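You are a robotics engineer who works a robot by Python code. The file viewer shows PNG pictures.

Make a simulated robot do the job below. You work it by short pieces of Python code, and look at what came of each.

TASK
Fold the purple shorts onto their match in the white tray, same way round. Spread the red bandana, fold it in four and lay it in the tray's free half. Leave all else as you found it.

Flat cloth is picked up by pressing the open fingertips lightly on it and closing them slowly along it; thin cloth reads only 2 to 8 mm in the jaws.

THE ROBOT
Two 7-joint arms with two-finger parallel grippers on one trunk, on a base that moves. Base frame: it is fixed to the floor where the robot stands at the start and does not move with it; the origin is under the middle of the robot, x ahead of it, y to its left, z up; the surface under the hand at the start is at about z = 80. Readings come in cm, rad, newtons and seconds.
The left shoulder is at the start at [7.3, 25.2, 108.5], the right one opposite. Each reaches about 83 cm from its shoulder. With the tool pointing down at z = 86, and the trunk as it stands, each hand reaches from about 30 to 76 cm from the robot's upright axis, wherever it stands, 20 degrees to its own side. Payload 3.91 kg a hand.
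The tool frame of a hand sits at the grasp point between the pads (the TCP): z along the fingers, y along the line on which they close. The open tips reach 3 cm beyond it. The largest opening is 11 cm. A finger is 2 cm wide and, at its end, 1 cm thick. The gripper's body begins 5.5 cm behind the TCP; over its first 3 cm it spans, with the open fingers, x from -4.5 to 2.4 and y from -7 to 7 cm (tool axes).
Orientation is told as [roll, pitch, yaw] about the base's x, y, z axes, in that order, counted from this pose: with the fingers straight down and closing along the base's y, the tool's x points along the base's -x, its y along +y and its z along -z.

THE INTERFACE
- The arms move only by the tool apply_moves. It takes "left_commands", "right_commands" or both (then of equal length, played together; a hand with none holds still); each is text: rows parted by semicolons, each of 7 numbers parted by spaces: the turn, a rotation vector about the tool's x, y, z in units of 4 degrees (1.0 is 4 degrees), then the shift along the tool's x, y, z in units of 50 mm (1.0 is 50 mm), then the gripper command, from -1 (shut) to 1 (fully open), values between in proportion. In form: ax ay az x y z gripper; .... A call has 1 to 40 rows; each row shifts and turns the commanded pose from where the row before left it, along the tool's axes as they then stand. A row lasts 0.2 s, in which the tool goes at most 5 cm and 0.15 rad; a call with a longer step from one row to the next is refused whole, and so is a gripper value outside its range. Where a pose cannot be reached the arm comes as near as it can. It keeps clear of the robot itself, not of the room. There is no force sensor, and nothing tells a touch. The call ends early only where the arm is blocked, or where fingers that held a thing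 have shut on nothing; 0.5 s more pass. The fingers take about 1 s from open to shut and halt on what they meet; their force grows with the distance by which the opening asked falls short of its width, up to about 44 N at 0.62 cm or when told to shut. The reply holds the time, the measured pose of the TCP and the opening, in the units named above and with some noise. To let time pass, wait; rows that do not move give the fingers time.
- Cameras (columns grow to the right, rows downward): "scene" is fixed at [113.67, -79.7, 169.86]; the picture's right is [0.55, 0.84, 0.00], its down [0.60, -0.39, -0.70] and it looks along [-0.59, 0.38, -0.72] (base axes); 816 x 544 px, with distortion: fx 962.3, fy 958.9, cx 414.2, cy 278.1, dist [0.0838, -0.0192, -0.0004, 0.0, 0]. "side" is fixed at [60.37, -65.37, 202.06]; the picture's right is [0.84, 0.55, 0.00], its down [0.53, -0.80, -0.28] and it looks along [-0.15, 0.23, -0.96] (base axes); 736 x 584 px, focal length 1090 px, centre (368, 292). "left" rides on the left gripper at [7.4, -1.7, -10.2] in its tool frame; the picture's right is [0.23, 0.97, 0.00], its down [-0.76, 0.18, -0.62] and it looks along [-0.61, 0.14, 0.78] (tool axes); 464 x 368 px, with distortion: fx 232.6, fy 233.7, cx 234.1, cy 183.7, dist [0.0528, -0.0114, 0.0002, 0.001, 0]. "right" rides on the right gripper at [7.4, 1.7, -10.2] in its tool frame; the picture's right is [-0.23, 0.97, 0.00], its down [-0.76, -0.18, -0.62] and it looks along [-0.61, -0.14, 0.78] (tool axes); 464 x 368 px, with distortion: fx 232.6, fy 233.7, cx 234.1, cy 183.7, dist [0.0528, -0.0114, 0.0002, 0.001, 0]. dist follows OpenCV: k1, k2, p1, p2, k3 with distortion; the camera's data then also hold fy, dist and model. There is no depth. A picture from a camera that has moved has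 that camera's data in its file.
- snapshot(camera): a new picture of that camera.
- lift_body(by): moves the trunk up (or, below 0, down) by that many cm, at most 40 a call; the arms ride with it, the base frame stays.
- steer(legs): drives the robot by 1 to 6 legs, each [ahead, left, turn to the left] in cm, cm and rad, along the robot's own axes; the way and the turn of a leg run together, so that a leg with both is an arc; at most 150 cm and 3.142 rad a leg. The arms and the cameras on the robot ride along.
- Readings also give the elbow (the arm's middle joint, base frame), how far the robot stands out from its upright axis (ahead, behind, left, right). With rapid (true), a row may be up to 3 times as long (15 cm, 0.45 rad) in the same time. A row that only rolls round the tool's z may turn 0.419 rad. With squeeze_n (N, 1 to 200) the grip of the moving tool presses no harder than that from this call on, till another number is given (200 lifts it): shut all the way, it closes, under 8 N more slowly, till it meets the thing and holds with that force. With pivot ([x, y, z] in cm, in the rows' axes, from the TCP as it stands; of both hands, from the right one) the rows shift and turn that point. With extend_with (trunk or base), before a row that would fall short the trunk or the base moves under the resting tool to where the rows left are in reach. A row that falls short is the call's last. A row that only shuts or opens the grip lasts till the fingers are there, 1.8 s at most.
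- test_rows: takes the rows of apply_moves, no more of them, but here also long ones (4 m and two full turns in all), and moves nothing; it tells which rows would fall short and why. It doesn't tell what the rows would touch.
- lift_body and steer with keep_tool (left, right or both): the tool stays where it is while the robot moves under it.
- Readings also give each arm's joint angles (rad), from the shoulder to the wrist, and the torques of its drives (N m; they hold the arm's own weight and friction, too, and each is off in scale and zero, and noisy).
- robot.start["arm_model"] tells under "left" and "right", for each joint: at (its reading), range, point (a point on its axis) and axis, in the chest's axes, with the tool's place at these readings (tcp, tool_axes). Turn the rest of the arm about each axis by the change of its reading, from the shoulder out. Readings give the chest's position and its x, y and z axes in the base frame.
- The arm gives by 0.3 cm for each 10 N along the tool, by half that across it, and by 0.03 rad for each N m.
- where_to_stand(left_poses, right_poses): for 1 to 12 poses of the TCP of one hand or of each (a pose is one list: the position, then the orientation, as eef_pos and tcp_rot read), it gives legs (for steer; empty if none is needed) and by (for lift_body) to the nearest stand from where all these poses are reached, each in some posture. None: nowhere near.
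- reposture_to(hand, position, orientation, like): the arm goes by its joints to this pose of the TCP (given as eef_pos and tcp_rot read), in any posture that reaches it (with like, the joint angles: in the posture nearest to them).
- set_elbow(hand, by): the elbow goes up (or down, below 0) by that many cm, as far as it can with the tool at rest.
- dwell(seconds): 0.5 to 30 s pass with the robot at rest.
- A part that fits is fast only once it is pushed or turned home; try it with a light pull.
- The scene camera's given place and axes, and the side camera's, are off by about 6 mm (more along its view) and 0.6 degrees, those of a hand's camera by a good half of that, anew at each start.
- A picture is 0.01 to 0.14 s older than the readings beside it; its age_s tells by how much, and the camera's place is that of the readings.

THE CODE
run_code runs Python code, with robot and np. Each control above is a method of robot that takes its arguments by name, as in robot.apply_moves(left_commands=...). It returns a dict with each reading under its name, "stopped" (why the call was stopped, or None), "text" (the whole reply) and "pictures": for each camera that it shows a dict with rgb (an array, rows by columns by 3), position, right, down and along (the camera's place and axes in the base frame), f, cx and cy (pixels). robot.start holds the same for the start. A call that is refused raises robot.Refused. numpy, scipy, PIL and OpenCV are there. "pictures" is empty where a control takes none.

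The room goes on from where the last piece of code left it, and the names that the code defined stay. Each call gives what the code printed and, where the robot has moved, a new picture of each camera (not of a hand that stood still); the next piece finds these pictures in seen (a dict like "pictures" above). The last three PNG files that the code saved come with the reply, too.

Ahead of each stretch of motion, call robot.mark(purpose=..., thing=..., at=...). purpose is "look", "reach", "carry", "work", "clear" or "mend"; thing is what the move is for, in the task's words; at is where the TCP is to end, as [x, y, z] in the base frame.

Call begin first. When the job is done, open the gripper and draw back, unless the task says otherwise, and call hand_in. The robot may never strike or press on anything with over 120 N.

Request:
begin()

```text
The code runs in /workdir/runs/start0.
time_s: 0.0
left_eef_pos: [43.2, -1.06, 102.98]
left_tcp_rot: [0.004, 0.004, 0.004]
left_grip_width: 11.0
left_joint angles: [2.365, 0.208, -1.456, 1.712, -1.293, 1.7, -1.602]
left_joint torques: [15.08, 2.82, 7.21, -2.45, -0.05, -0.07, 0.07]
left_elbow: [39.3, 29.11, 117.28]
right_eef_pos: [33.67, -48.19, 101.64]
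right_tcp_rot: [-0.005, 0.0, -0.003]
right_grip_width: 11.0
right_joint angles: [-1.028, 1.471, 1.969, 2.107, 1.78, -1.918, 0.475]
right_joint torques: [4.8, -0.13, 7.98, -2.34, 0.06, 0.03, -0.01]
right_elbow: [6.8, -58.61, 109.71]
trunk travel left (down, up): [-34.9, 16.5]
robot x, y, heading: [0.17, -0.27, -0.002]
stands out: [48.0, 31.0, 35.0, 65.0]
chest position: [5.61, -0.01, 109.57]
chest axes: [[0.8591, 0.0, -0.5118], [0.0, 1.0, 0.0], [0.5118, 0.0, 0.8591]]
at 0 s; pictures: scene, right, left, side
```

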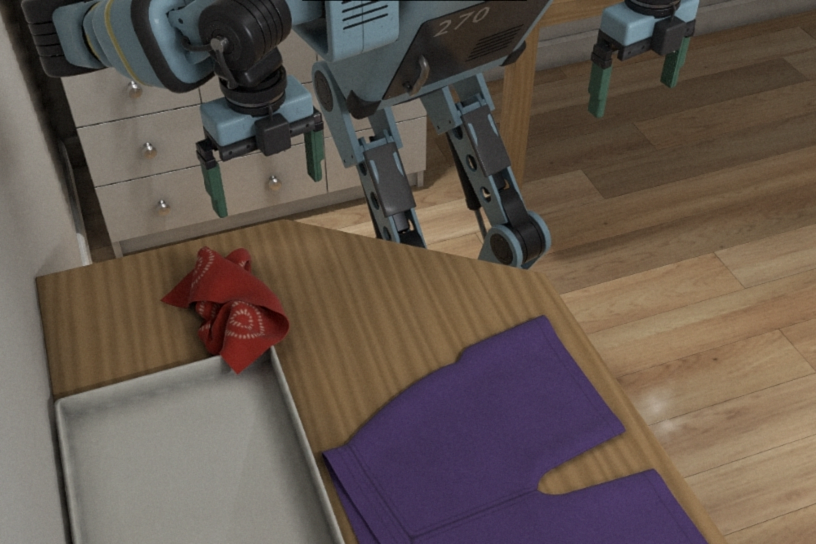

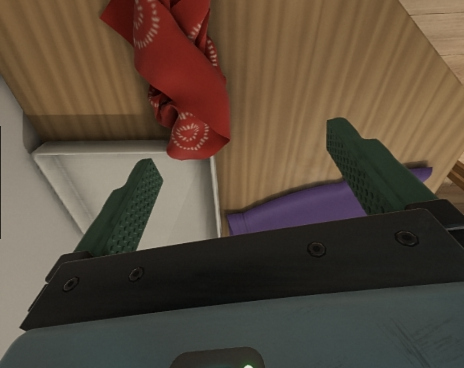

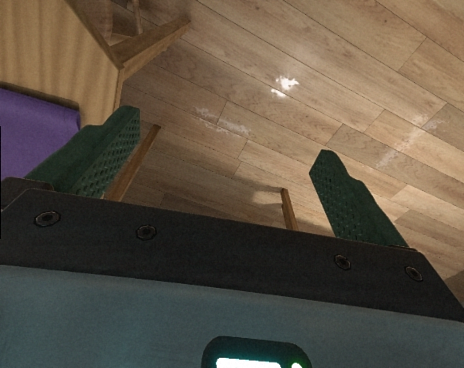

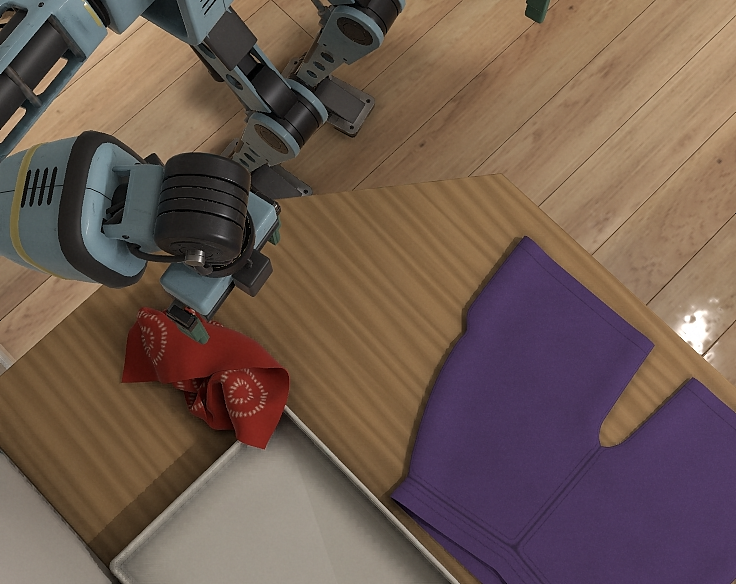

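```python
import numpy as np, cv2, os
from PIL import Image
from scipy.spatial.transform import Rotation as R
st=robot.start
print(st.keys())
for k,v in st['pictures'].items():
    print(k,{a:(b if a!='rgb' else b.shape) for a,b in v.items()})
print(st['arm_model'])
def proj(c,P):
    P=np.atleast_2d(np.array(P,float))-np.array(c['position'])
    x=P@np.array(c['right']);y=P@np.array(c['down']);z=P@np.array(c['along'])
    x=x/z;y=y/z
    d=c.get('dist') 
    if d is not None:
        k1,k2,p1,p2,k3=d; r2=x*x+y*y; f=1+k1*r2+k2*r2*r2+k3*r2**3
        x,y=x*f+2*p1*x*y+p2*(r2+2*x*x), y*f+p1*(r2+2*y*y)+2*p2*x*y
    u=c['f']*x+c['cx']; v=c.get('fy',c['f'])*y+c['cy']
    u=np.where(z>0,u,-1e4)
    return np.stack([u,v],-1)
def ray(c,u,v):
    K=np.array([[c['f'],0,c['cx']],[0,c.get('fy',c['f']),c['cy']],[0,0,1.]])
    d=c.get('dist')
    p=cv2.undistortPoints(np.array([[[u,v]]],float),K,np.array(d if d is not None else [0]*5,float))[0,0]
    r=p[0]*np.array(c['right'])+p[1]*np.array(c['down'])+np.array(c['along'])
    return np.array(c['position'],float),r/np.linalg.norm(r)
def onz(c,u,v,z=80):
    o,r=ray(c,u,v); return o+r*(z-o[2])/r[2]
def tri(*obs):
    A=np.zeros((3,3));b=np.zeros(3);rs=[]
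    for c,u,v in obs:
        o,r=ray(c,u,v);M=np.eye(3)-np.outer(r,r);A+=M;b+=M@o;rs.append((o,M))
    p=np.linalg.solve(A,b)
    return p,[float(np.linalg.norm(M@(p-o))) for o,M in rs]
def ortho(c,z=80,xr=(10,130),yr=(-110,20),s=7,grid=10):
    # picture: up = +x, left=+y
    xs=np.arange(xr[1],xr[0],-1/s);ys=np.arange(yr[1],yr[0],-1/s)
    X,Y=np.meshgrid(xs,ys,indexing='ij')
    uv=proj(c,np.stack([X.ravel(),Y.ravel(),np.full(X.size,z)],-1)).astype(np.float32)
    im=cv2.remap(np.ascontiguousarray(c['rgb']),uv[:,0].reshape(X.shape),uv[:,1].reshape(X.shape),cv2.INTER_CUBIC)
    if grid:
        ov=im.copy()
        for x in range(int(np.ceil(xr[0]/grid)*grid),int(xr[1])+1,grid):
            r=int(round((xr[1]-x)*s));cv2.line(ov,(0,r),(im.shape[1],r),(255,255,255),1)
        for y in range(int(np.ceil(yr[0]/grid)*grid),int(yr[1])+1,grid):
            q=int(round((yr[1]-y)*s));cv2.line(ov,(q,0),(q,im.shape[0]),(255,255,255),1)
        im=cv2.addWeighted(im,.75,ov,.25,0)
        for x in range(int(np.ceil(xr[0]/grid)*grid),int(xr[1])+1,grid):
            r=int(round((xr[1]-x)*s));cv2.putText(im,str(x),(2,r-2),0,.4,(255,255,0),1)
        for y in range(int(np.ceil(yr[0]/grid)*grid),int(yr[1])+1,grid):
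            q=int(round((yr[1]-y)*s));cv2.putText(im,str(y),(q+2,12),0,.4,(0,255,255),1)
    return im
def save(n,im): Image.fromarray(im).save(n)
P0=st['pictures']
save('o1.png',ortho(P0['scene']));save('o2.png',ortho(P0['side']));save('o3.png',ortho(P0['right']))
```

```text
dict_keys(['stopped', 'text', 'time_s', 'left_eef_pos', 'left_tcp_rot', 'left_grip_width', 'left_joint angles', 'left_joint torques', 'left_elbow', 'right_eef_pos', 'right_tcp_rot', 'right_grip_width', 'right_joint angles', 'right_joint torques', 'right_elbow', 'trunk travel left (down, up)', 'robot x, y, heading', 'stands out', 'chest position', 'chest axes', 'pictures', 'arm_model'])
scene {'position': array([113.67, -79.7 , 169.86]), 'right': array([0.5453, 0.8382, 0.    ]), 'down': array([ 0.6001, -0.3904, -0.6981]), 'along': array([-0.5852,  0.3807, -0.716 ]), 'f': 962.3, 'cx': 414.2, 'cy': 278.1, 'fy': 958.9, 'dist': array([ 0.0838, -0.0192, -0.0004,  0.    ,  0.    ]), 'model': 'radial', 'age_s': 0.107, 'rgb': (544, 816, 3)}
right {'position': array([ 26.37, -46.38, 111.88]), 'right': array([ 0.2296,  0.9733, -0.006 ]), 'down': array([ 0.7617, -0.1758,  0.6236]), 'along': array([ 0.6059, -0.1477, -0.7818]), 'f': 232.6, 'cx': 234.1, 'cy': 183.7, 'fy': 233.7, 'dist': array([ 0.0528, -0.0114,  0.0002,  0.001 ,  0.    ]), 'model': 'radial', 'age_s': 0.098, 'rgb': (368, 464, 3)}
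left {'position': array([ 35.82,  -2.81, 113.16]), 'right': array([-0.2307,  0.9731,  0.0023]), 'down': array([0.7632, 0.1794, 0.6207]), 'along': array([ 0.6035,  0.145 , -0.784 ]), 'f': 232.6, 'cx': 234.1, 'cy': 183.7, 'fy': 233.7, 'dist': array([ 0.0528, -0.0114,  0.0002,  0.001 ,  0.    ]), 'model': 'radial', 'age_s': 0.117, 'rgb': (368, 464, 3)}
side {'position': array([ 60.37, -65.37, 202.06]), 'right': array([0.8351, 0.5501, 0.    ]), 'down': array([ 0.5282, -0.8019, -0.2793]), 'along': array([-0.1536,  0.2333, -0.9602]), 'f': 1089.8, 'cx': 368.0, 'cy': 292.0, 'age_s': 0.087, 'rgb': (584, 736, 3)}
{'left': {'at': [2.3651, 0.20717, -1.45578, 1.71147, -1.29294, 1.7003, -1.60169], 'range': [[-1.15192, 2.96706], [-0.40143, 2.56563], [-2.56563, 2.56563], [0.03491, 2.51327], [-2.86234, 2.86234], [-2.00713, 2.00713], [-3.00197, 3.00197]], 'point': [[2.0, 18.2, 0.0], [2.0, 25.2, 0.0], [8.85, 27.25, 6.97], [25.01, 29.13, 23.91], [26.72, 19.59, 27.32], [25.98, -1.12, 29.95], [28.78, -1.11, 25.22]], 'axis': [[0.0, -1.0, 0.0], [-0.7134, 0.0, 0.7008], [-0.6858, -0.2057, -0.6981], [0.7252, -0.1124, -0.6793], [0.0355, 0.9914, -0.1261], [0.8602, 0.0339, 0.5089], [-0.5091, -0.0026, 0.8607]], 'slides': [False, False, False, False, False, False, False], 'tcp': [35.65, -1.07, 13.6], 'tool_axes': [[-0.8607, -0.003, -0.5091], [-0.0039, 1.0, 0.0008], [0.5091, 0.0026, -0.8607]]}, 'right': {'at': [-1.02852, 1.47166, 1.96873, 2.10644, 1.78006, -1.91759, 0.47508], 'range': [[-1.15192, 2.96706], [-0.40143, 2.56563], [-2.56563, 2.56563], [0.03491, 2.51327], [-2.86234, 2.86234], [-2.00713, 2.00713], [-3.00197, 3.00197]], 'point': [[2.0, -18.2, 0.0], [2.0, -25.2, 0.0], [1.15, -35.13, -0.51], [0.94, -58.59, 0.72], [6.99, -57.08, 8.88], [18.42, -48.1, 23.9], [21.23, -48.13, 19.17]], 'axis': [[0.0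, -1.0, 0.0], [-0.5162, 0.0, 0.8565], [-0.0847, -0.9951, -0.051], [-0.8061, 0.0383, 0.5905], [0.5469, 0.4295, 0.7186], [0.3886, -0.8905, 0.2365], [0.5115, -0.0051, -0.8593]], 'slides': [False, False, False, False, False, False, False], 'tcp': [28.14, -48.2, 7.57], 'tool_axes': [[-0.8593, 0.0028, -0.5115], [0.005, 1.0, -0.0029], [0.5115, -0.0051, -0.8593]]}}
at 0 s; pictures: o1.png, o2.png, o3.png
```

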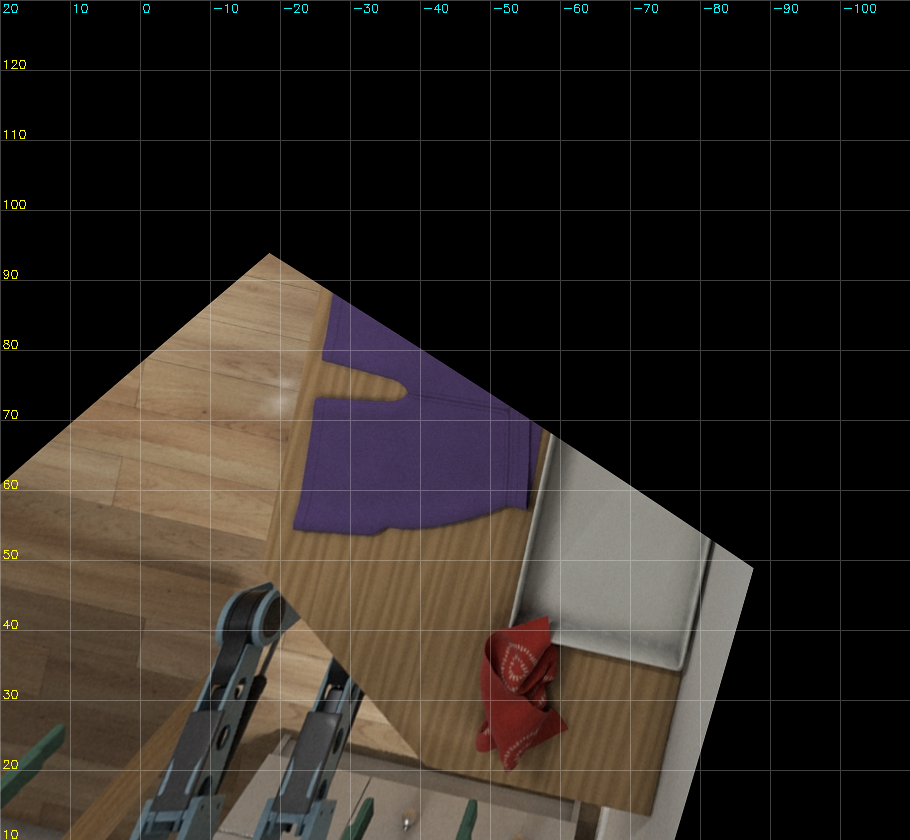

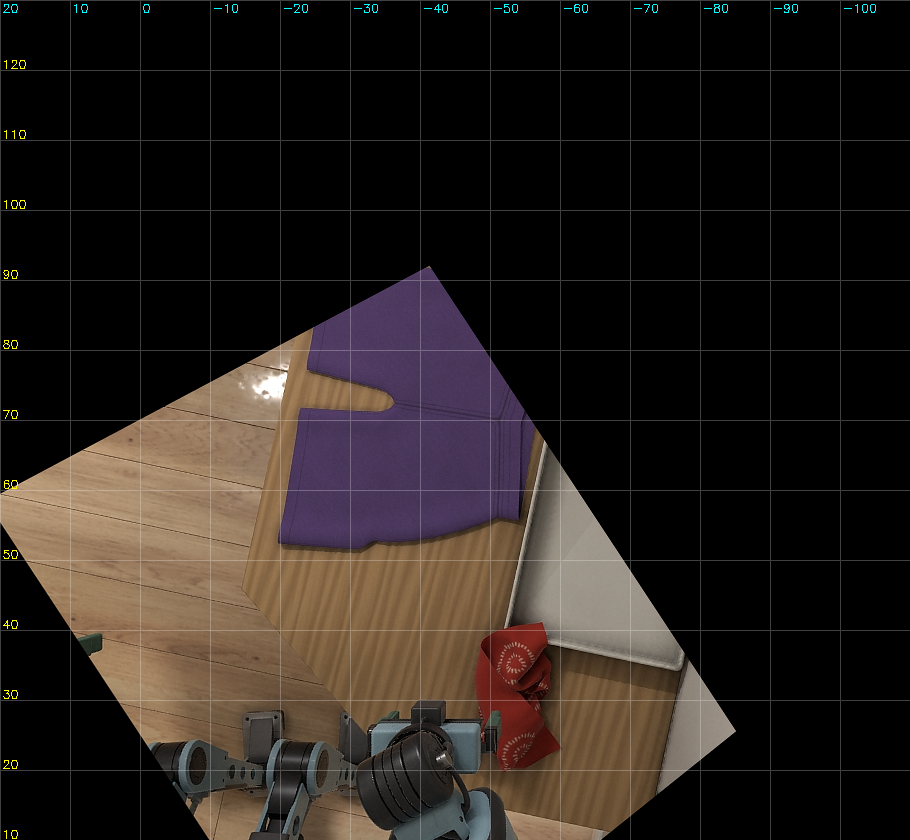

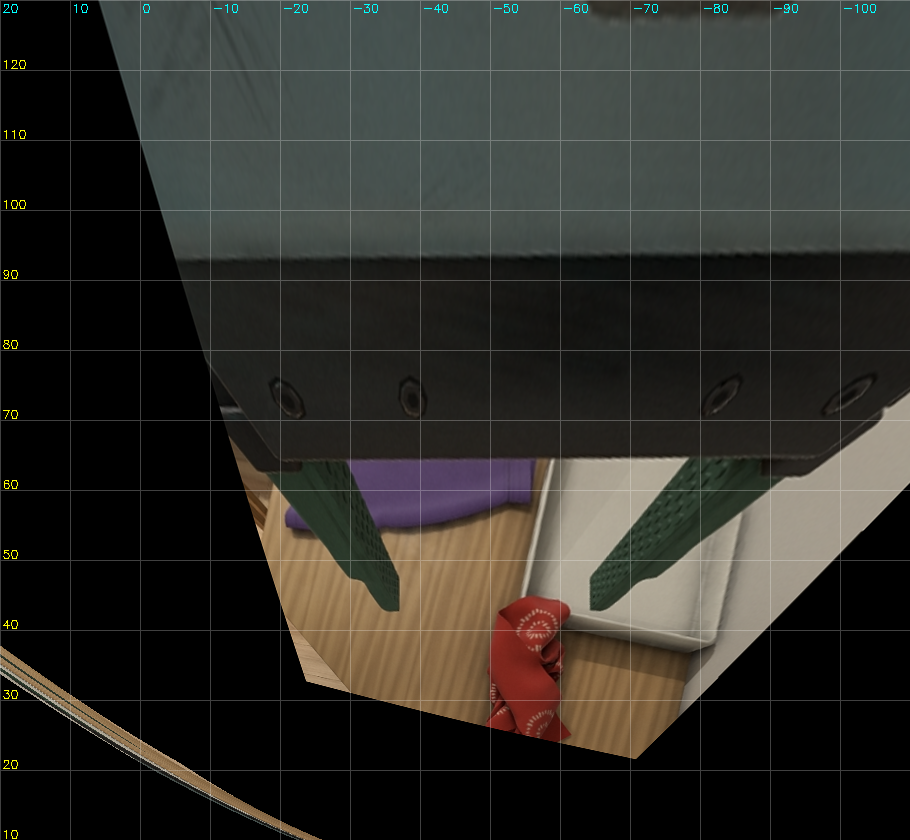

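```python
def zoom(c,box,s=3,name='z.png',gamma=1.0,tick=20):
    x0,y0,x1,y1=box
    im=c['rgb'][y0:y1,x0:x1]
    im=cv2.resize(im,None,fx=s,fy=s,interpolation=cv2.INTER_CUBIC)
    if gamma!=1: im=(255*(im/255.)**gamma).astype(np.uint8)
    im=np.ascontiguousarray(im)
    for u in range((x0//tick+1)*tick,x1,tick):
        q=int((u-x0+.5)*s);cv2.line(im,(q,0),(q,6),(0,255,255),1);cv2.putText(im,str(u),(q-10,17),0,.35,(0,255,255),1)
    for v in range((y0//tick+1)*tick,y1,tick):
        q=int((v-y0+.5)*s);cv2.line(im,(0,q),(6,q),(255,255,0),1);cv2.putText(im,str(v),(8,q+4),0,.35,(255,255,0),1)
    if name: save(name,im)
    return im
S,D,Rr,L=P0['scene'],P0['side'],P0['right'],P0['left']
print('short corner',tri((S,545,316),(D,526,236)))
print('short corner2',tri((S,625,430),(D,654,345)))
print('short corner3',tri((S,655,469),(D,694,378)))
print('waist corner',tri((S,323,452),(D,391,497)), tri((S,323,452),(D,391,497),(Rr,227,215)))
print('table corner',tri((S,543,274),(D,501,173)),tri((S,543,274),(D,501,173),(L,121,68)))
print('tray corner',tri((S,57,402),(D,112,567)),tri((S,57,402),(D,112,567),(Rr,33,153)))
print('band corner',tri((S,162,300),(D,121,382)),tri((S,162,300),(D,121,382),(Rr,99,17)))
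print('band corner2',tri((S,238,373),(D,265,449)))
zoom(S,(140,220,320,400),5,'a.png',.8);zoom(D,(100,280,320,470),5,'b.png',.8);zoom(Rr,(80,0,260,180),5,'c.png',.8)
```

```text
short corner (array([ 52.21922598, -18.66028499,  75.97795497]), [0.523477144053969, 0.5234771440539648])
short corner2 (array([ 71.84258412, -22.36313828,  76.59859883]), [0.6481221026646602, 0.6481221026646702])
short corner3 (array([ 77.69157527, -23.24667528,  76.69877737]), [0.6014262376996664, 0.6014262376996826])
waist corner (array([ 55.78026462, -54.07516211,  77.44866742]), [0.29095138219615474, 0.2909513821961605]) (array([ 56.89102243, -54.82540728,  80.81666095]), [0.8560035191749611, 1.1500465682360577, 0.6077563223542907])
table corner (array([ 45.13596489, -12.98213792,  74.78132454]), [0.7339335001619935, 0.7339335001619923]) (array([ 46.5648502 , -15.15809703,  78.45438853]), [1.1336280004038088, 1.434862097671362, 0.6035758273954478])
tray corner (array([ 34.75760481, -77.04192364,  80.16964405]), [0.050602483179895026, 0.05060248317986535]) (array([ 36.42563423, -77.05025681,  83.37498687]), [0.8621262057840241, 1.0358732558838317, 0.5720474539997243])
band corner (array([ 21.9261227 , -59.952948  ,  75.76751982]), [0.029464995228809136, 0.02946499522879076]) (array([ 24.56523195, -60.7471107 ,  79.9283647 ]), [1.0105011508474366, 1.4486570530676903, 0.8925777187633335])
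band corner2 (array([ 41.00738525, -57.47523135,  78.61433272]), [0.23036798248580798, 0.2303679824858082])
at 0 s; pictures: a.png, b.png, c.png
```

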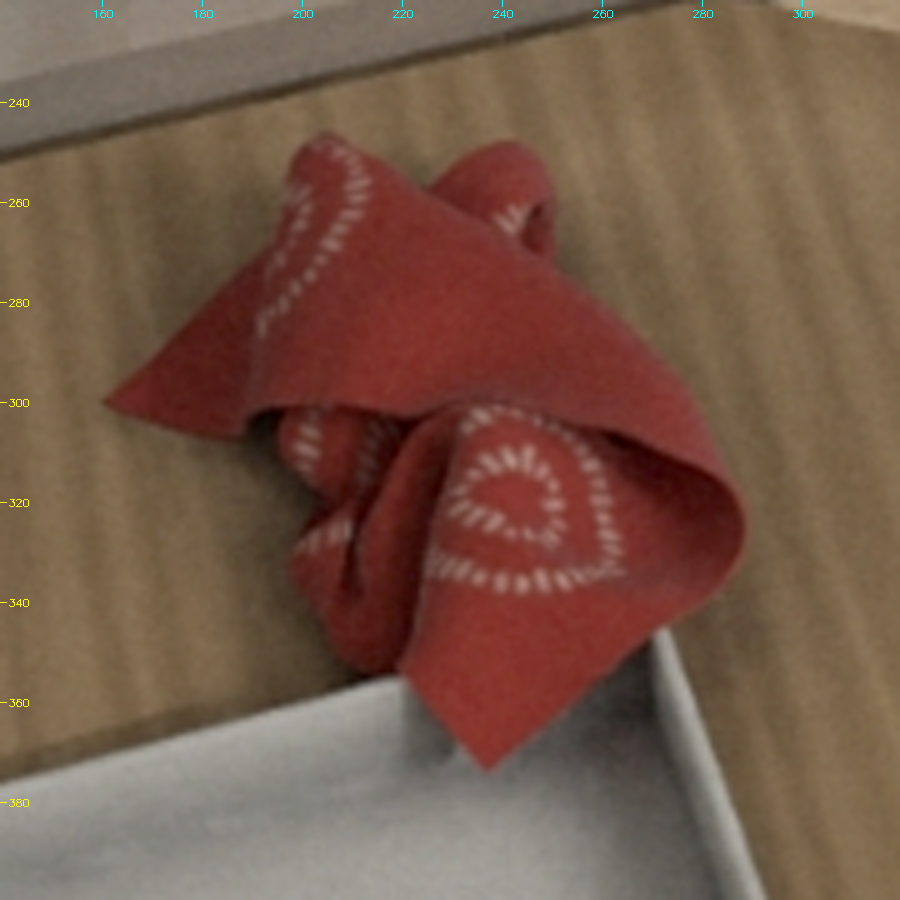

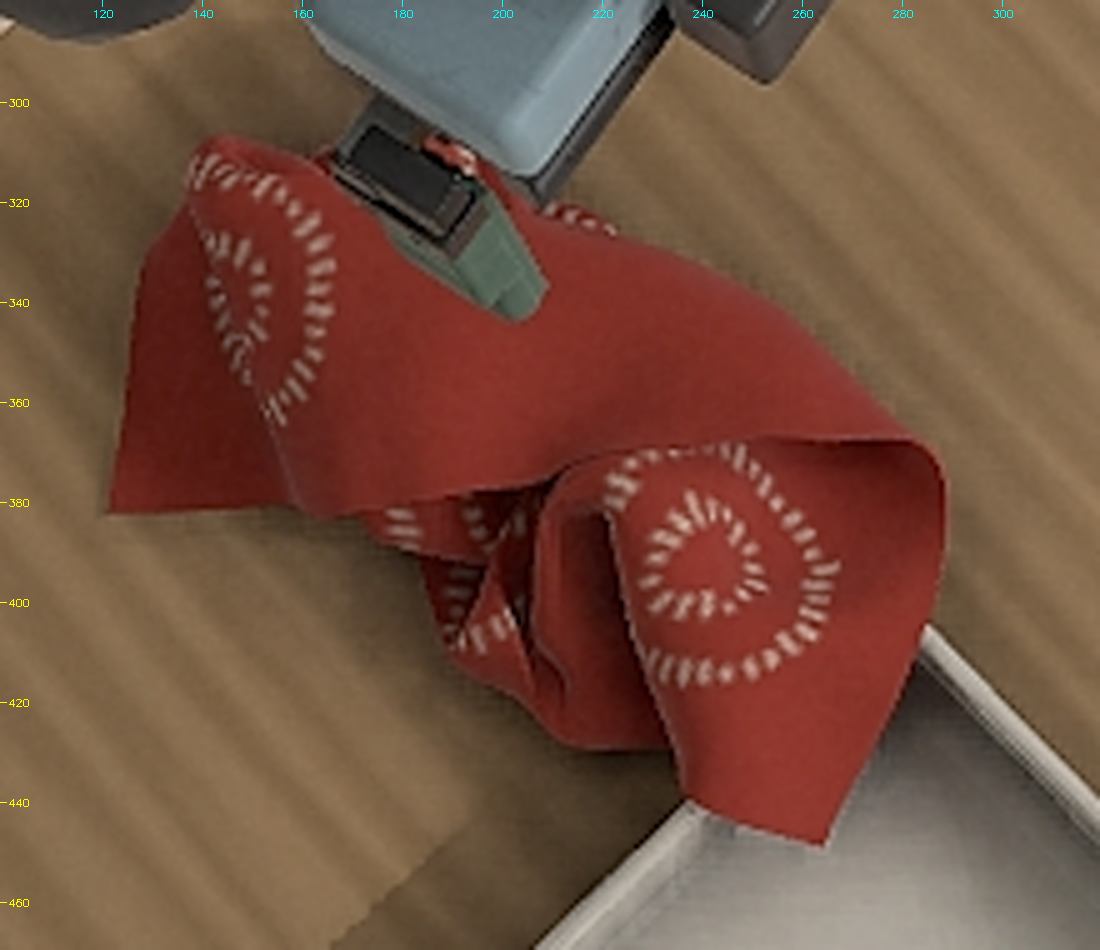

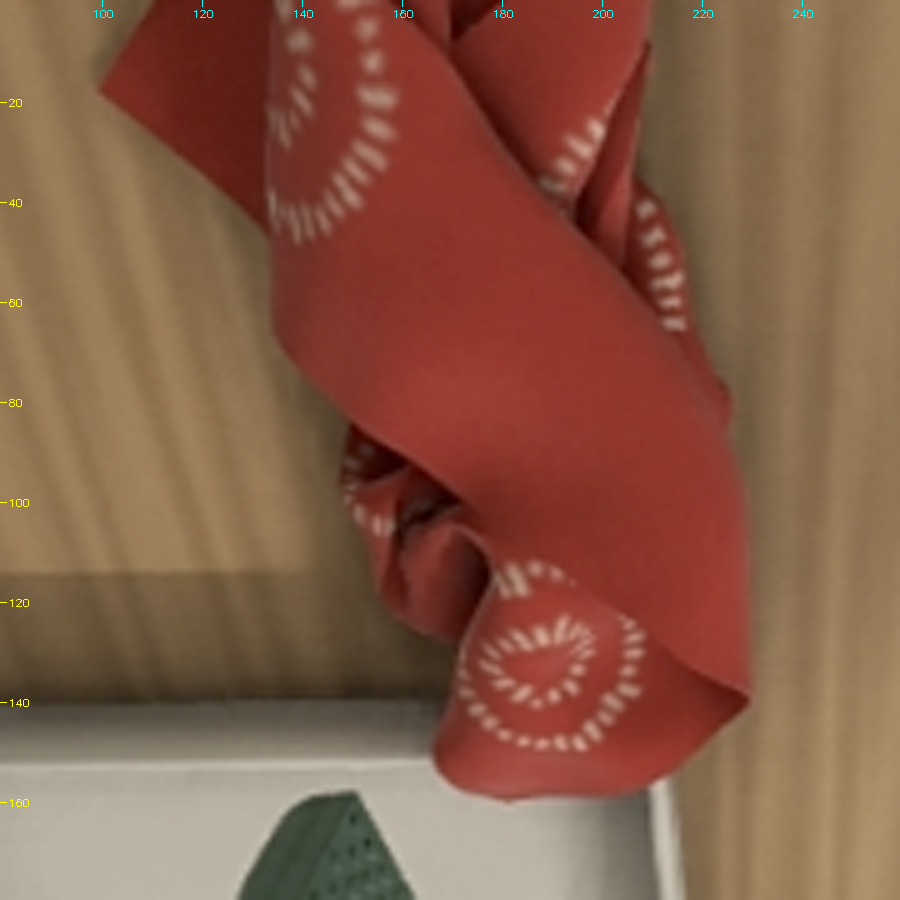

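```python
for uv in [(190,18),(158,126),(284,190),(464,0),(464,250),(234,0)]:
    print(uv,onz(L,*uv,0))
zoom(L,(0,0,464,260),2.5 and 2,'a.png',.7)
save('o1.png',ortho(L,0,(0,250),(-100,200),3,20))
print(onz(S,527,190,0),onz(S,425,190,0),onz(S,120,255,0),onz(D,350,115,0),onz(D,285,185,0))
zoom(S,(400,0,816,300),2,'b.png',.7)
```

```text
(190, 18) [ 46.77459328 -17.72239207   0.        ]
(158, 126) [ 95.17759043 -28.78722087   0.        ]
(284, 190) [ 1.20623028e+02  5.00106487e+01 -1.42108547e-14]
(464, 0) [19.27505952 81.03622929  0.        ]
(464, 250) [145.19741164 203.09297328   0.        ]
(234, 0) [37.55840804 -2.21061338  0.        ]
[-36.50383071  54.35640342   0.        ] [-51.56773575  31.28075778   0.        ] [-72.13357018 -46.74085979   0.        ] [ 4.44998899 12.91837374  0.        ] [ 2.08524261 -6.85240888  0.        ]
at 0 s; pictures: a.png, o1.png, b.png
```

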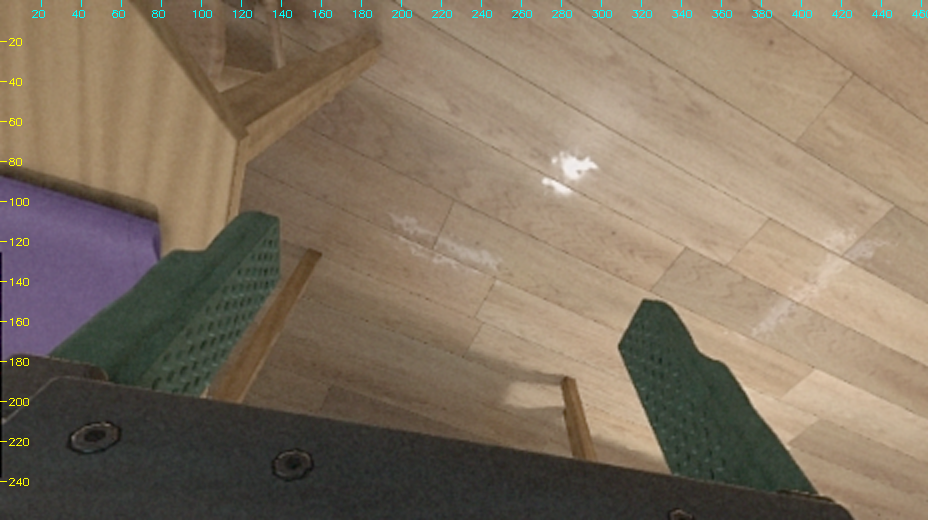

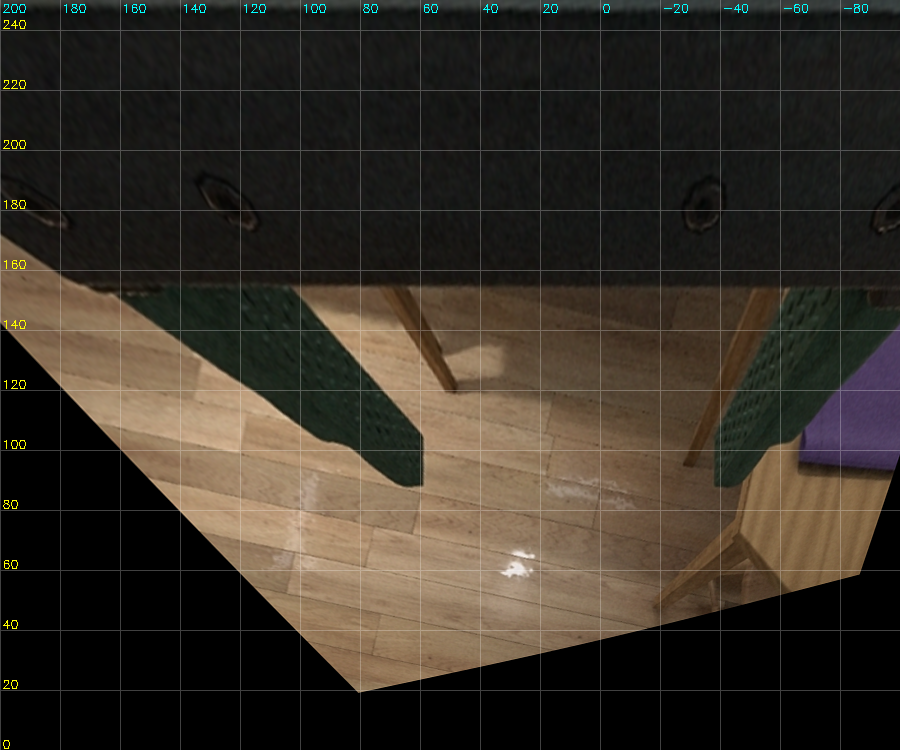

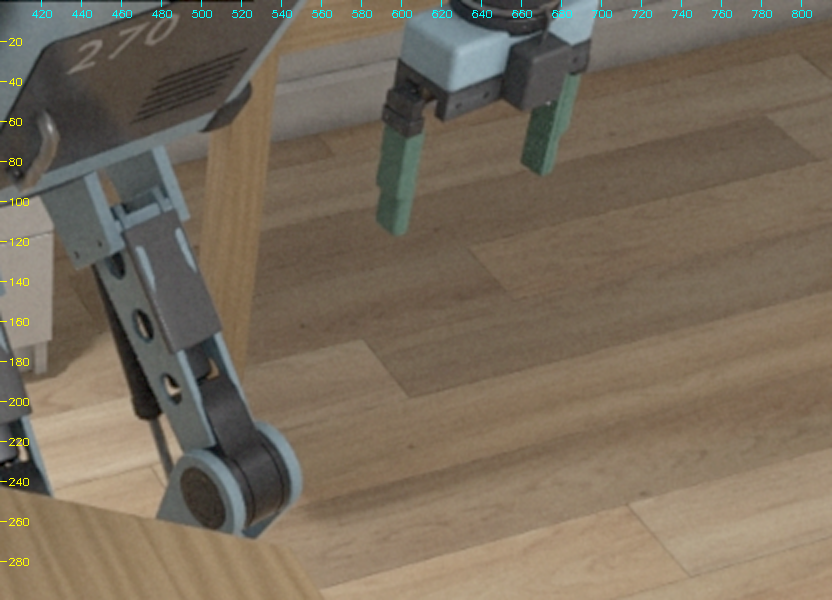

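```python
from scipy.spatial.transform import Slerp
from scipy.interpolate import PchipInterpolator
R0=np.diag([-1.,1,-1])
def RM(rpy): return R.from_euler('xyz',rpy).as_matrix()@R0
def RPY(M): return R.from_matrix(M@R0.T).as_euler('xyz')
def ori(yaw=0,pitch=0,roll=0): return RM(np.radians([roll,pitch,yaw]))
last=st
cmd={h:dict(p=np.array(st[h+'_eef_pos'],float),R=RM(st[h+'_tcp_rot']),g=1.0) for h in('left','right')}
LOG=[]
def sync(r=None,hands=('left','right')):
    r=r or last
    for h in hands:
        cmd[h]['p']=np.array(r[h+'_eef_pos'],float);cmd[h]['R']=RM(r[h+'_tcp_rot'])
def gw(w): return float(np.clip(w/11*2-1,-1,1))
def rows_from(h,poses,start=None):
    c=start or cmd[h]; p,M=c['p'],c['R'];out=[]
    for q,N,g in poses:
        d=M.T@(np.array(q)-p)/5; w=R.from_matrix(M.T@N).as_rotvec()/np.radians(4)
        out.append(' '.join('%.4f'%x for x in [*w,*d,g]));p,M=np.array(q,float),N
    return '; '.join(out)
def keys(h,wps,start=None):
    c=start or cmd[h];K=[(c['p'],c['R'],c['g'])]
    for w in wps:
        p,M,g=(list(w)+[None,None])[:3]
        K.append((K[-1][0] if p is None else np.array(p,float),K[-1][1] if M is None else M,K[-1][2] if g is None else g))
    return K
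def seglen(K,v,wv):
    return np.array([max(np.linalg.norm(b[0]-a[0])/v,R.from_matrix(a[1].T@b[1]).magnitude()/wv,abs(a[2]-b[2])/0.5,1e-3) for a,b in zip(K,K[1:])])
def ease(n,a=0.25):
    t=(np.arange(n)+.5)/n; w=np.minimum(1,np.minimum(t,1-t)/a*0.75+0.25); return np.cumsum(w)/w.sum()
def plan(left=None,right=None,v=4.0,wv=0.12,n=None,starts=None):
    W={h:w for h,w in(('left',left),('right',right)) if w}
    K={h:keys(h,w,(starts or {}).get(h)) for h,w in W.items()}
    Ls={h:seglen(k,v,wv) for h,k in K.items()}
    if len(K)==2 and len(K['left'])==len(K['right']):
        m=np.maximum(Ls['left'],Ls['right']);Ls={h:m for h in K}
    n=n or max(2,int(np.ceil(max(l.sum() for l in Ls.values())*1.25)))
    while True:
        out={};ok=True
        for h,k in K.items():
            T=np.r_[0,np.cumsum(Ls[h])];T/=T[-1];s=np.clip(ease(n),0,1)
            ps=PchipInterpolator(T,np.array([x[0] for x in k]))(s)
            Ms=Slerp(T,R.from_matrix(np.array([x[1] for x in k])))(s).as_matrix()
            gs=np.interp(s,T,[x[2] for x in k])
            out[h]=list(zip(ps,Ms,gs))
            pp=np.vstack([k[0][0],ps]);MM=[k[0][1]]+list(Ms)
            if np.linalg.norm(np.diff(pp,axis=0),axis=1).max()>4.9 or max(R.from_matrix(a.T@b).magnitude() for a,b in zip(MM,MM[1:]))>0.147: ok=False
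        if ok: return out
        n+=1
def brief(r):
    print('t',r.get('time_s'),'stopped:',r.get('stopped'),'base',r.get('robot x, y, heading'),'chest',r.get('chest position'))
    for h in('left','right'):
        print(' ',h,r[h+'_eef_pos'],np.degrees(r[h+'_tcp_rot']).round(1),'w',r[h+'_grip_width'],'err',(np.array(r[h+'_eef_pos'])-cmd[h]['p']).round(2),'q',r[h+'_joint angles'],'elb',r[h+'_elbow'])
def test(pl):
    r=robot.test_rows(**{h+'_commands':rows_from(h,p[:40]) for h,p in pl.items()});print(r['text']);return r
def run(pl,quiet=False,**kw):
    global last
    n=len(next(iter(pl.values())))
    for i in range(0,n,40):
        r=robot.apply_moves(**{h+'_commands':rows_from(h,p[i:i+40]) for h,p in pl.items()},**kw)
        last=r;LOG.append(r)
        for h,p in pl.items():
            q,N,g=p[i:i+40][-1];cmd[h]=dict(p=np.array(q,float),R=N,g=float(g))
        if r['stopped']:
            print(r['text']);brief(r);sync(r,tuple(pl));return r
    if not quiet: brief(r)
    return r
pl=plan(left=[((45,14,119),ori(-5,-22))],right=[((43,-24,119),ori(-15,-22))])
print(len(pl['left']));r=test(pl)
```

```text
10
every row is in reach
at 0 s; pictures: scene, side
```

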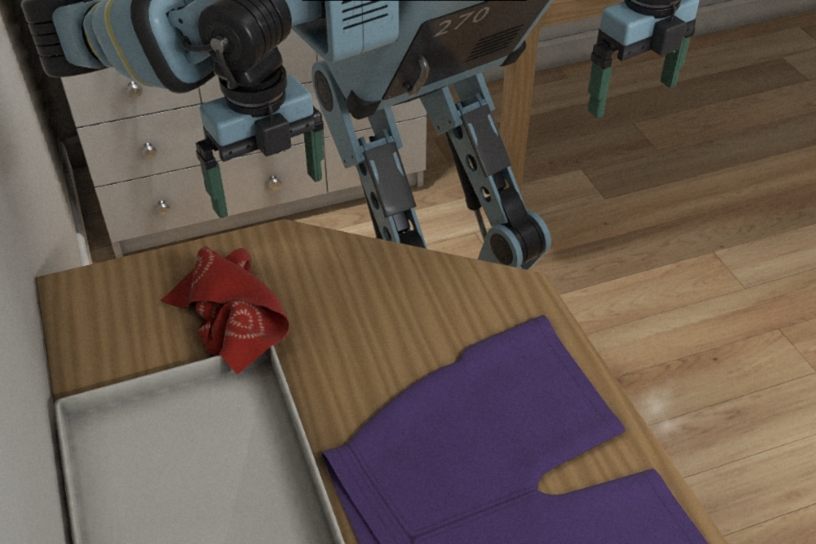

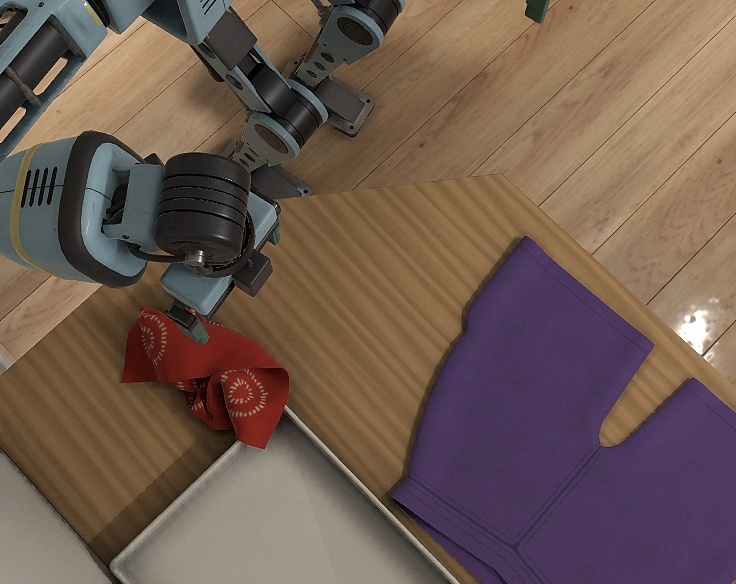

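```python
robot.mark(purpose='look',thing='match of the purple shorts in the white tray',at=[43,-24,119])
r=run(pl)
print(r['pictures'].keys())
```

```text
t 2.5 stopped: None base [0.17, -0.27, -0.002] chest [5.62, 0.0, 109.5]
  left [45.0, 14.03, 119.0] [ -0.2 -22.   -5. ] w 11.0 err [0.   0.03 0.  ] q [2.611, 0.611, -1.267, 1.871, -1.347, 1.859, -1.909] elb [32.2, 41.9, 123.23]
  right [43.0, -23.98, 119.05] [  0.  -21.9 -15.1] w 11.0 err [0.   0.02 0.05] q [-0.134, 2.292, 1.417, 1.97, 1.941, -1.752, 1.353] elb [22.78, -48.28, 127.08]
dict_keys([])
at 2 s; pictures: scene, right, left, side
```

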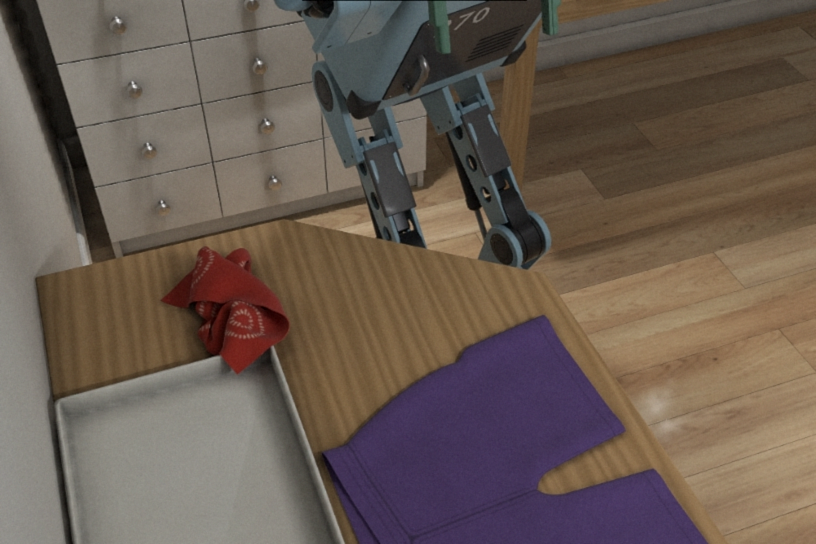

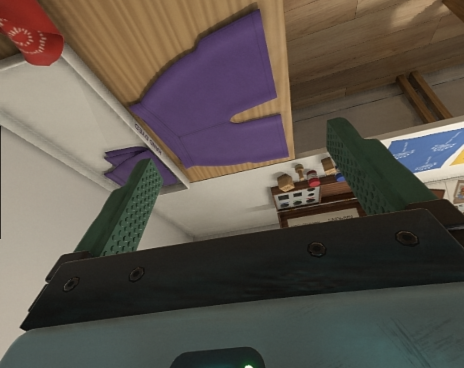

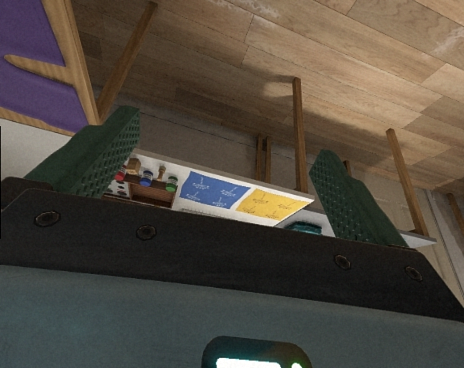

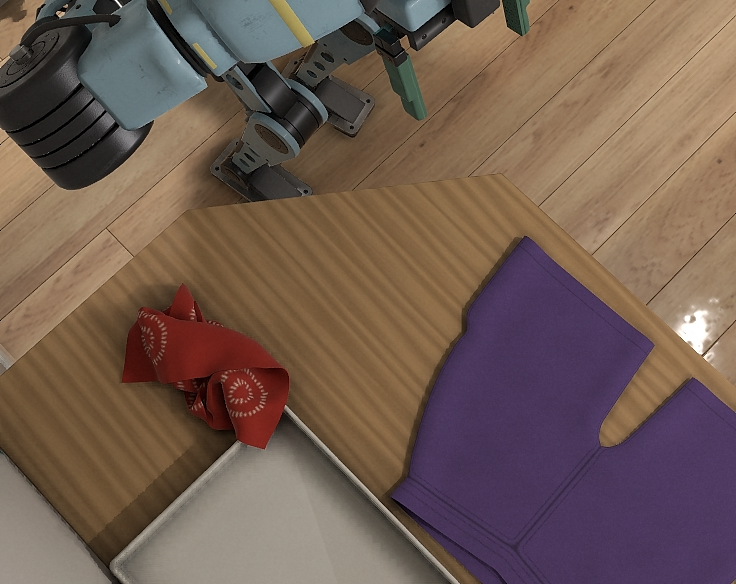

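```python
P1=dict(seen)
save('o1.png',ortho(P1['right'],80,(30,170),(-110,40),6))
save('o2.png',ortho(P1['left'],80,(30,200),(-80,130),4))
im=zoom(P1['right'],(80,90,220,210),7,None,.8);save('a.png',im)
print(onz(P1['left'],297,78,0),onz(P1['left'],153,3,0),onz(P1['left'],390,130,0),onz(P1['left'],313,197,78),onz(P1['left'],313,197,72))
```

```text
[119.32315554  50.10814981   0.        ] [ 95.10341346 -28.93545086   0.        ] [1.47157391e+02 1.27138600e+02 1.42108547e-14] [118.6913431   53.52832593  78.        ] [129.33732376  58.59341003  72.        ]
at 2 s; pictures: o1.png, o2.png, a.png
```

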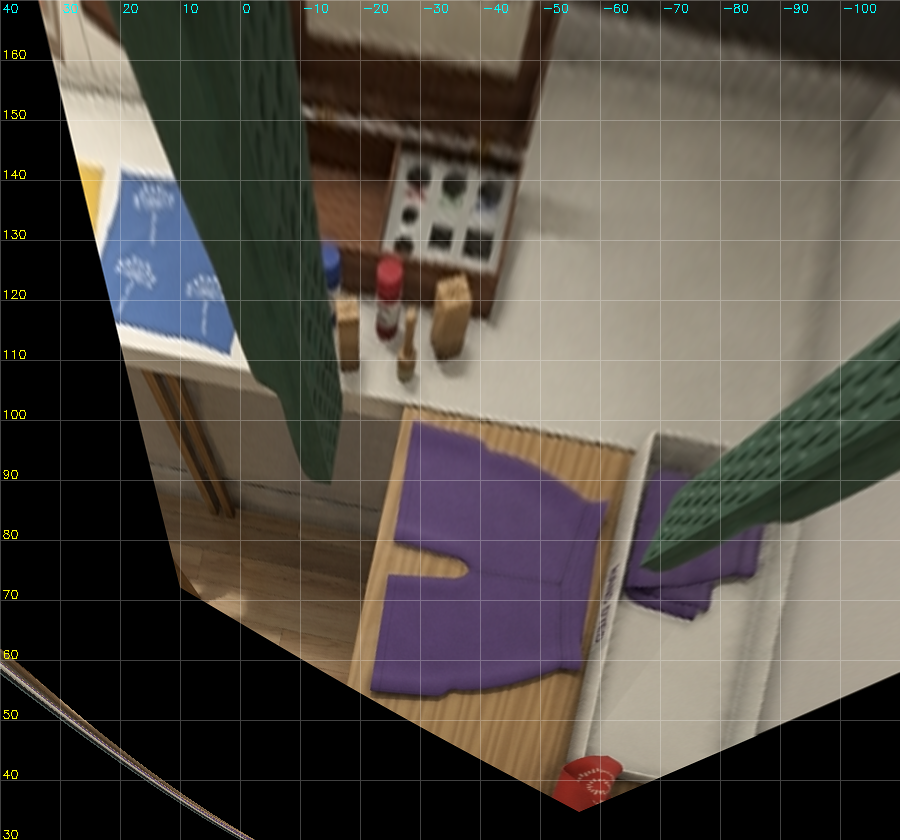

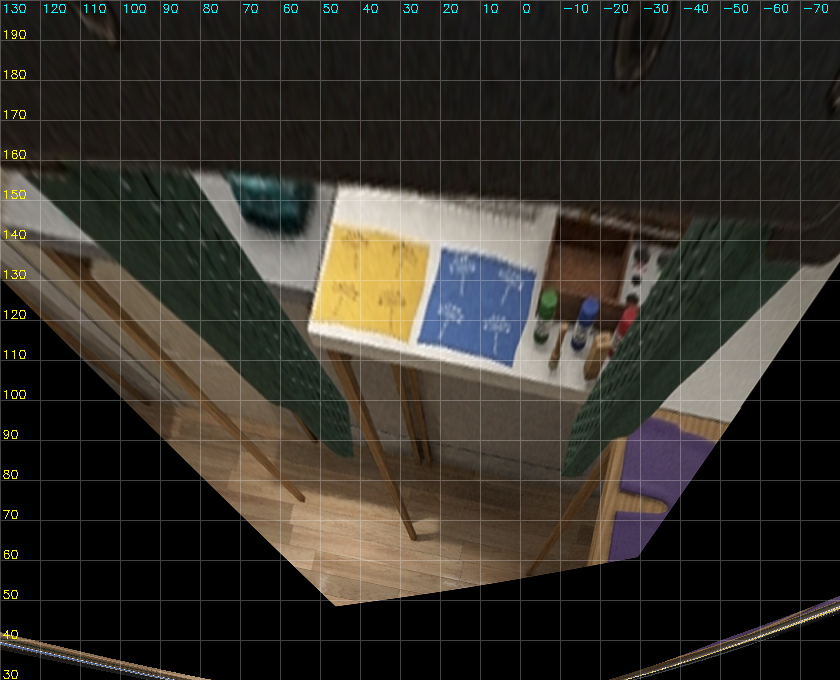

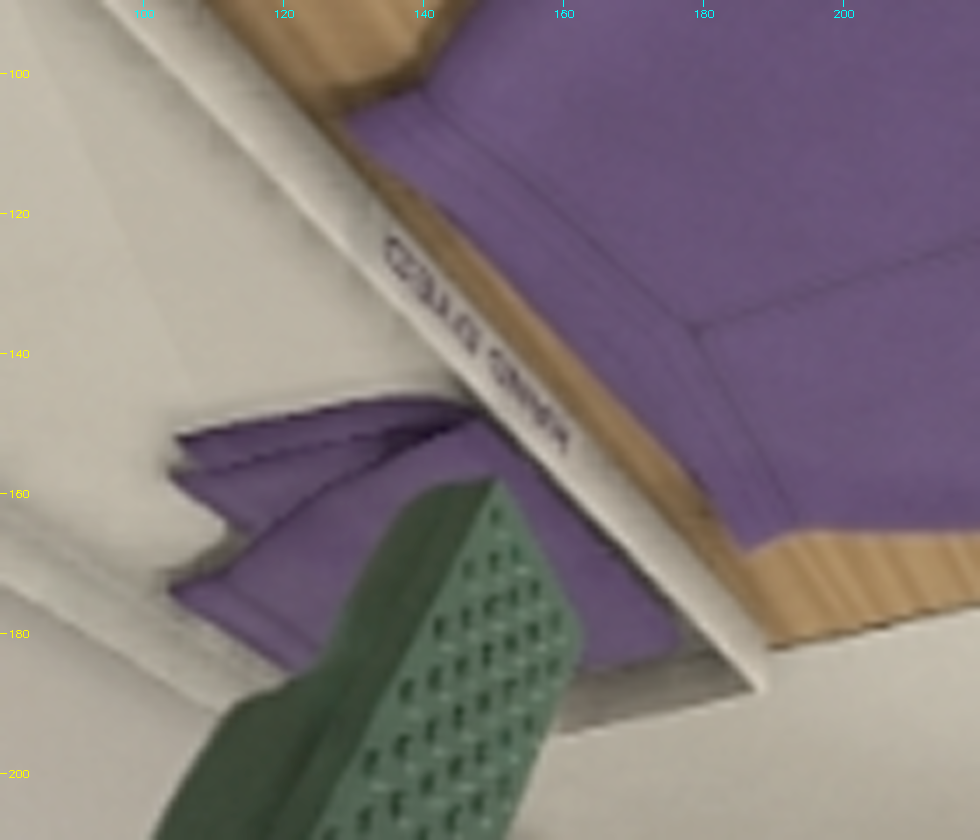

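```python
TH=np.radians(-102.)
fv=np.array([np.cos(TH),np.sin(TH),0]);lv=np.array([-np.sin(TH),np.cos(TH),0]);zv=np.array([0,0,1.])
RT=np.stack([fv,lv,zv],1)
def W(f,l,z): return f*fv+l*lv+z*zv
def T(p): return RT.T@np.array(p,float)
def To(yaw=0,pitch=0,roll=0):
    # yaw about own axis first, then lean: pitch<0 fingers point ahead (+f), roll>0 fingers point to +l
    return RT@R.from_euler('y',pitch,degrees=True).as_matrix()@R.from_euler('x',roll,degrees=True).as_matrix()@R.from_euler('z',yaw,degrees=True).as_matrix()@R0
def orthoT(c,z=80,fr=(0,75),lr=(20,112),s=10,grid=5):
    fs=np.arange(fr[1],fr[0],-1/s);ls=np.arange(lr[1],lr[0],-1/s)
    F,Lq=np.meshgrid(fs,ls,indexing='ij')
    P=np.stack([F.ravel(),Lq.ravel(),np.full(F.size,z)],-1)@RT.T
    uv=proj(c,P).astype(np.float32)
    d=P-c['position'];cs=(d@c['along'])/np.linalg.norm(d,axis=1);uv[cs<0.5]=-100
    im=cv2.remap(np.ascontiguousarray(c['rgb']),uv[:,0].reshape(F.shape),uv[:,1].reshape(F.shape),cv2.INTER_CUBIC)
    if grid:
        ov=im.copy()
        X=range(int(np.ceil(fr[0]/grid)*grid),int(fr[1])+1,grid);Y=range(int(np.ceil(lr[0]/grid)*grid),int(lr[1])+1,grid)
        for x in X: r=int(round((fr[1]-x)*s));cv2.line(ov,(0,r),(im.shape[1],r),(255,255,255),1)
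        for y in Y: q=int(round((lr[1]-y)*s));cv2.line(ov,(q,0),(q,im.shape[0]),(255,255,255),1)
        im=cv2.addWeighted(im,.85,ov,.15,0)
        for x in X: cv2.putText(im,str(x),(2,int(round((fr[1]-x)*s))-2),0,.4,(255,255,0),1)
        for y in Y: cv2.putText(im,str(y),(int(round((lr[1]-y)*s))+2,12),0,.4,(0,255,255),1)
    return im
save('o1.png',orthoT(P1['right'],79));save('o2.png',orthoT(P1['scene'],79))
def virt(stand,p,M):
    # pose given in world for a robot at stand(f,l,dheading) -> same relative pose for the robot as it stands
    b=last['robot x, y, heading'];Rb=R.from_euler('z',b[2]).as_matrix();Rs=R.from_euler('z',TH+np.radians(stand[2])).as_matrix()
    A=Rb@Rs.T
    return A@(p-W(stand[0],stand[1],0))+np.array([b[0],b[1],0]),A@M
def vtest(stand,left=None,right=None):
    d={h:[(*virt(stand,p,M),1.0) for p,M in w] for h,w in(('left',left),('right',right)) if w}
    try:
        r=robot.test_rows(**{h+'_commands':rows_from(h,p) for h,p in d.items()});return r['text']
    except Exception as e: return str(e)
def arc(f,l0,l1,h,n=7,yaw=0,pitch=0,r0=-10,r1=35):
    out=[(W(f,l0,92),To(yaw,pitch,r0))]
    for t in np.linspace(0,1,n):
        out.append((W(f,l0+(l1-l0)*(1-np.cos(np.pi*t))/2,82.5+h*np.sin(np.pi*t)),To(yaw,pitch,r0+(r1-r0)*t)))
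    return out
for stand in[(-24,76,0),(-22,76,-15),(-26,74,15)]:
    print(stand,'R near:',vtest(stand,left=arc(38,95,68,12,pitch=-15),right=arc(12,99,58,17)))
    print(stand,'L near:',vtest(stand,right=arc(38,95,68,12,pitch=-15),left=arc(12,99,58,17)))
```

```text
(-24, 76, 0) R near: left hand would fall short: row 7, 8 (row 7: the arm would meet the robot's body; short by 4.8 cm and 0.105 rad; no clear posture reaches the last pose from here; it does with the base 7.1 cm ahead and -7.1 to the left; it does with the tool turned by [-0.297, -0.297, -0.297] rad about the base axes; with extend_with the robot looks for a place from which the rows are in reach)
right hand would fall short: row 1, 2, 3, 4, 5, 6 (row 1: joint 2 at its end (1 is at the shoulder); short by 41.4 cm and 0.367 rad; another posture of the arm reaches the last pose; with extend_with the robot looks for a place from which the rows are in reach)
(-24, 76, 0) L near: left hand would fall short: row 6, 7, 8 (row 6: the arm would meet the other arm; short by 9.2 cm and 0.122 rad; no clear posture reaches the last pose from here; it does with the base 0.0 cm ahead and -20.0 to the left; with extend_with the robot looks for a place from which the rows are in reach)
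right hand would fall short: row 1, 2, 3, 4, 5, 6, 7, 8 (row 1: joint 2 at its end (1 is at the shoulder); short by 41.5 cm and 0.227 rad; another posture of the arm reaches the last pose; with extend_with the robot looks for a place from which the rows are in reach)
(-22, 76, -15) R near: right hand would fall short: row 1, 2, 3, 4, 5, 6 (row 1: joint 2 at its end (1 is at the shoulder); short by 49.7 cm and 0.506 rad; another posture of the arm reaches the last pose; with extend_with the robot looks for a place from which the rows are in reach)
(-22, 76, -15) L near: left hand would fall short: row 1, 2, 3, 4, 8 (row 1: joint 4 at its end (1 is at the shoulder); short by 12.2 cm and 0.175 rad; no clear posture reaches the last pose from here; it does with the base -7.1 cm ahead and -7.1 to the left; it does with the tool turned by [-0.244, -0.07, 0.0] rad about the base axes; with extend_with the robot looks for a place from which the rows are in reach)
right hand would fall short: row 1, 2, 3, 4, 5, 6, 7, 8 (row 1: joint 2 at its end (1 is at the shoulder); short by 52.4 cm and 0.401 rad; another posture of the arm reaches the last pose; with extend_with the robot looks for a place from which the rows are in reach)
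(-26, 74, 15) R near: left hand would fall short: row 5, 6, 7, 8 (row 5: the arm would meet the robot's body; short by 2.9 cm and 0.052 rad; no clear posture reaches the last pose from here; it does with the base 0.0 cm ahead and -20.0 to the left and the trunk moved by -30.0; with extend_with the robot looks for a place from which the rows are in reach)
right hand would fall short: row 1, 2, 3, 4, 5, 7, 8 (row 1: joint 2 at its end (1 is at the shoulder); short by 33.6 cm and 0.314 rad; another posture of the arm reaches the last pose; with extend_with the robot looks for a place from which the rows are in reach)
(-26, 74, 15) L near: left hand would fall short: row 5, 6, 7, 8 (row 5: the arm would meet the other arm; short by 2.0 cm and 0.017 rad; no clear posture reaches the last pose from here; it does with the base 0.0 cm ahead and -20.0 to the left and the trunk moved by 15.0; with extend_with the robot looks for a place from which the rows are in reach)
right hand would fall short: row 1, 2, 3, 4, 5, 6 (row 1: joint 2 at its end (1 is at the shoulder); short by 31.4 cm and 0.14 rad; another posture of the arm reaches the last pose; with extend_with the robot looks for a place from which the rows are in reach)
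at 2 s; pictures: scene, side, o1.png, o2.png
```

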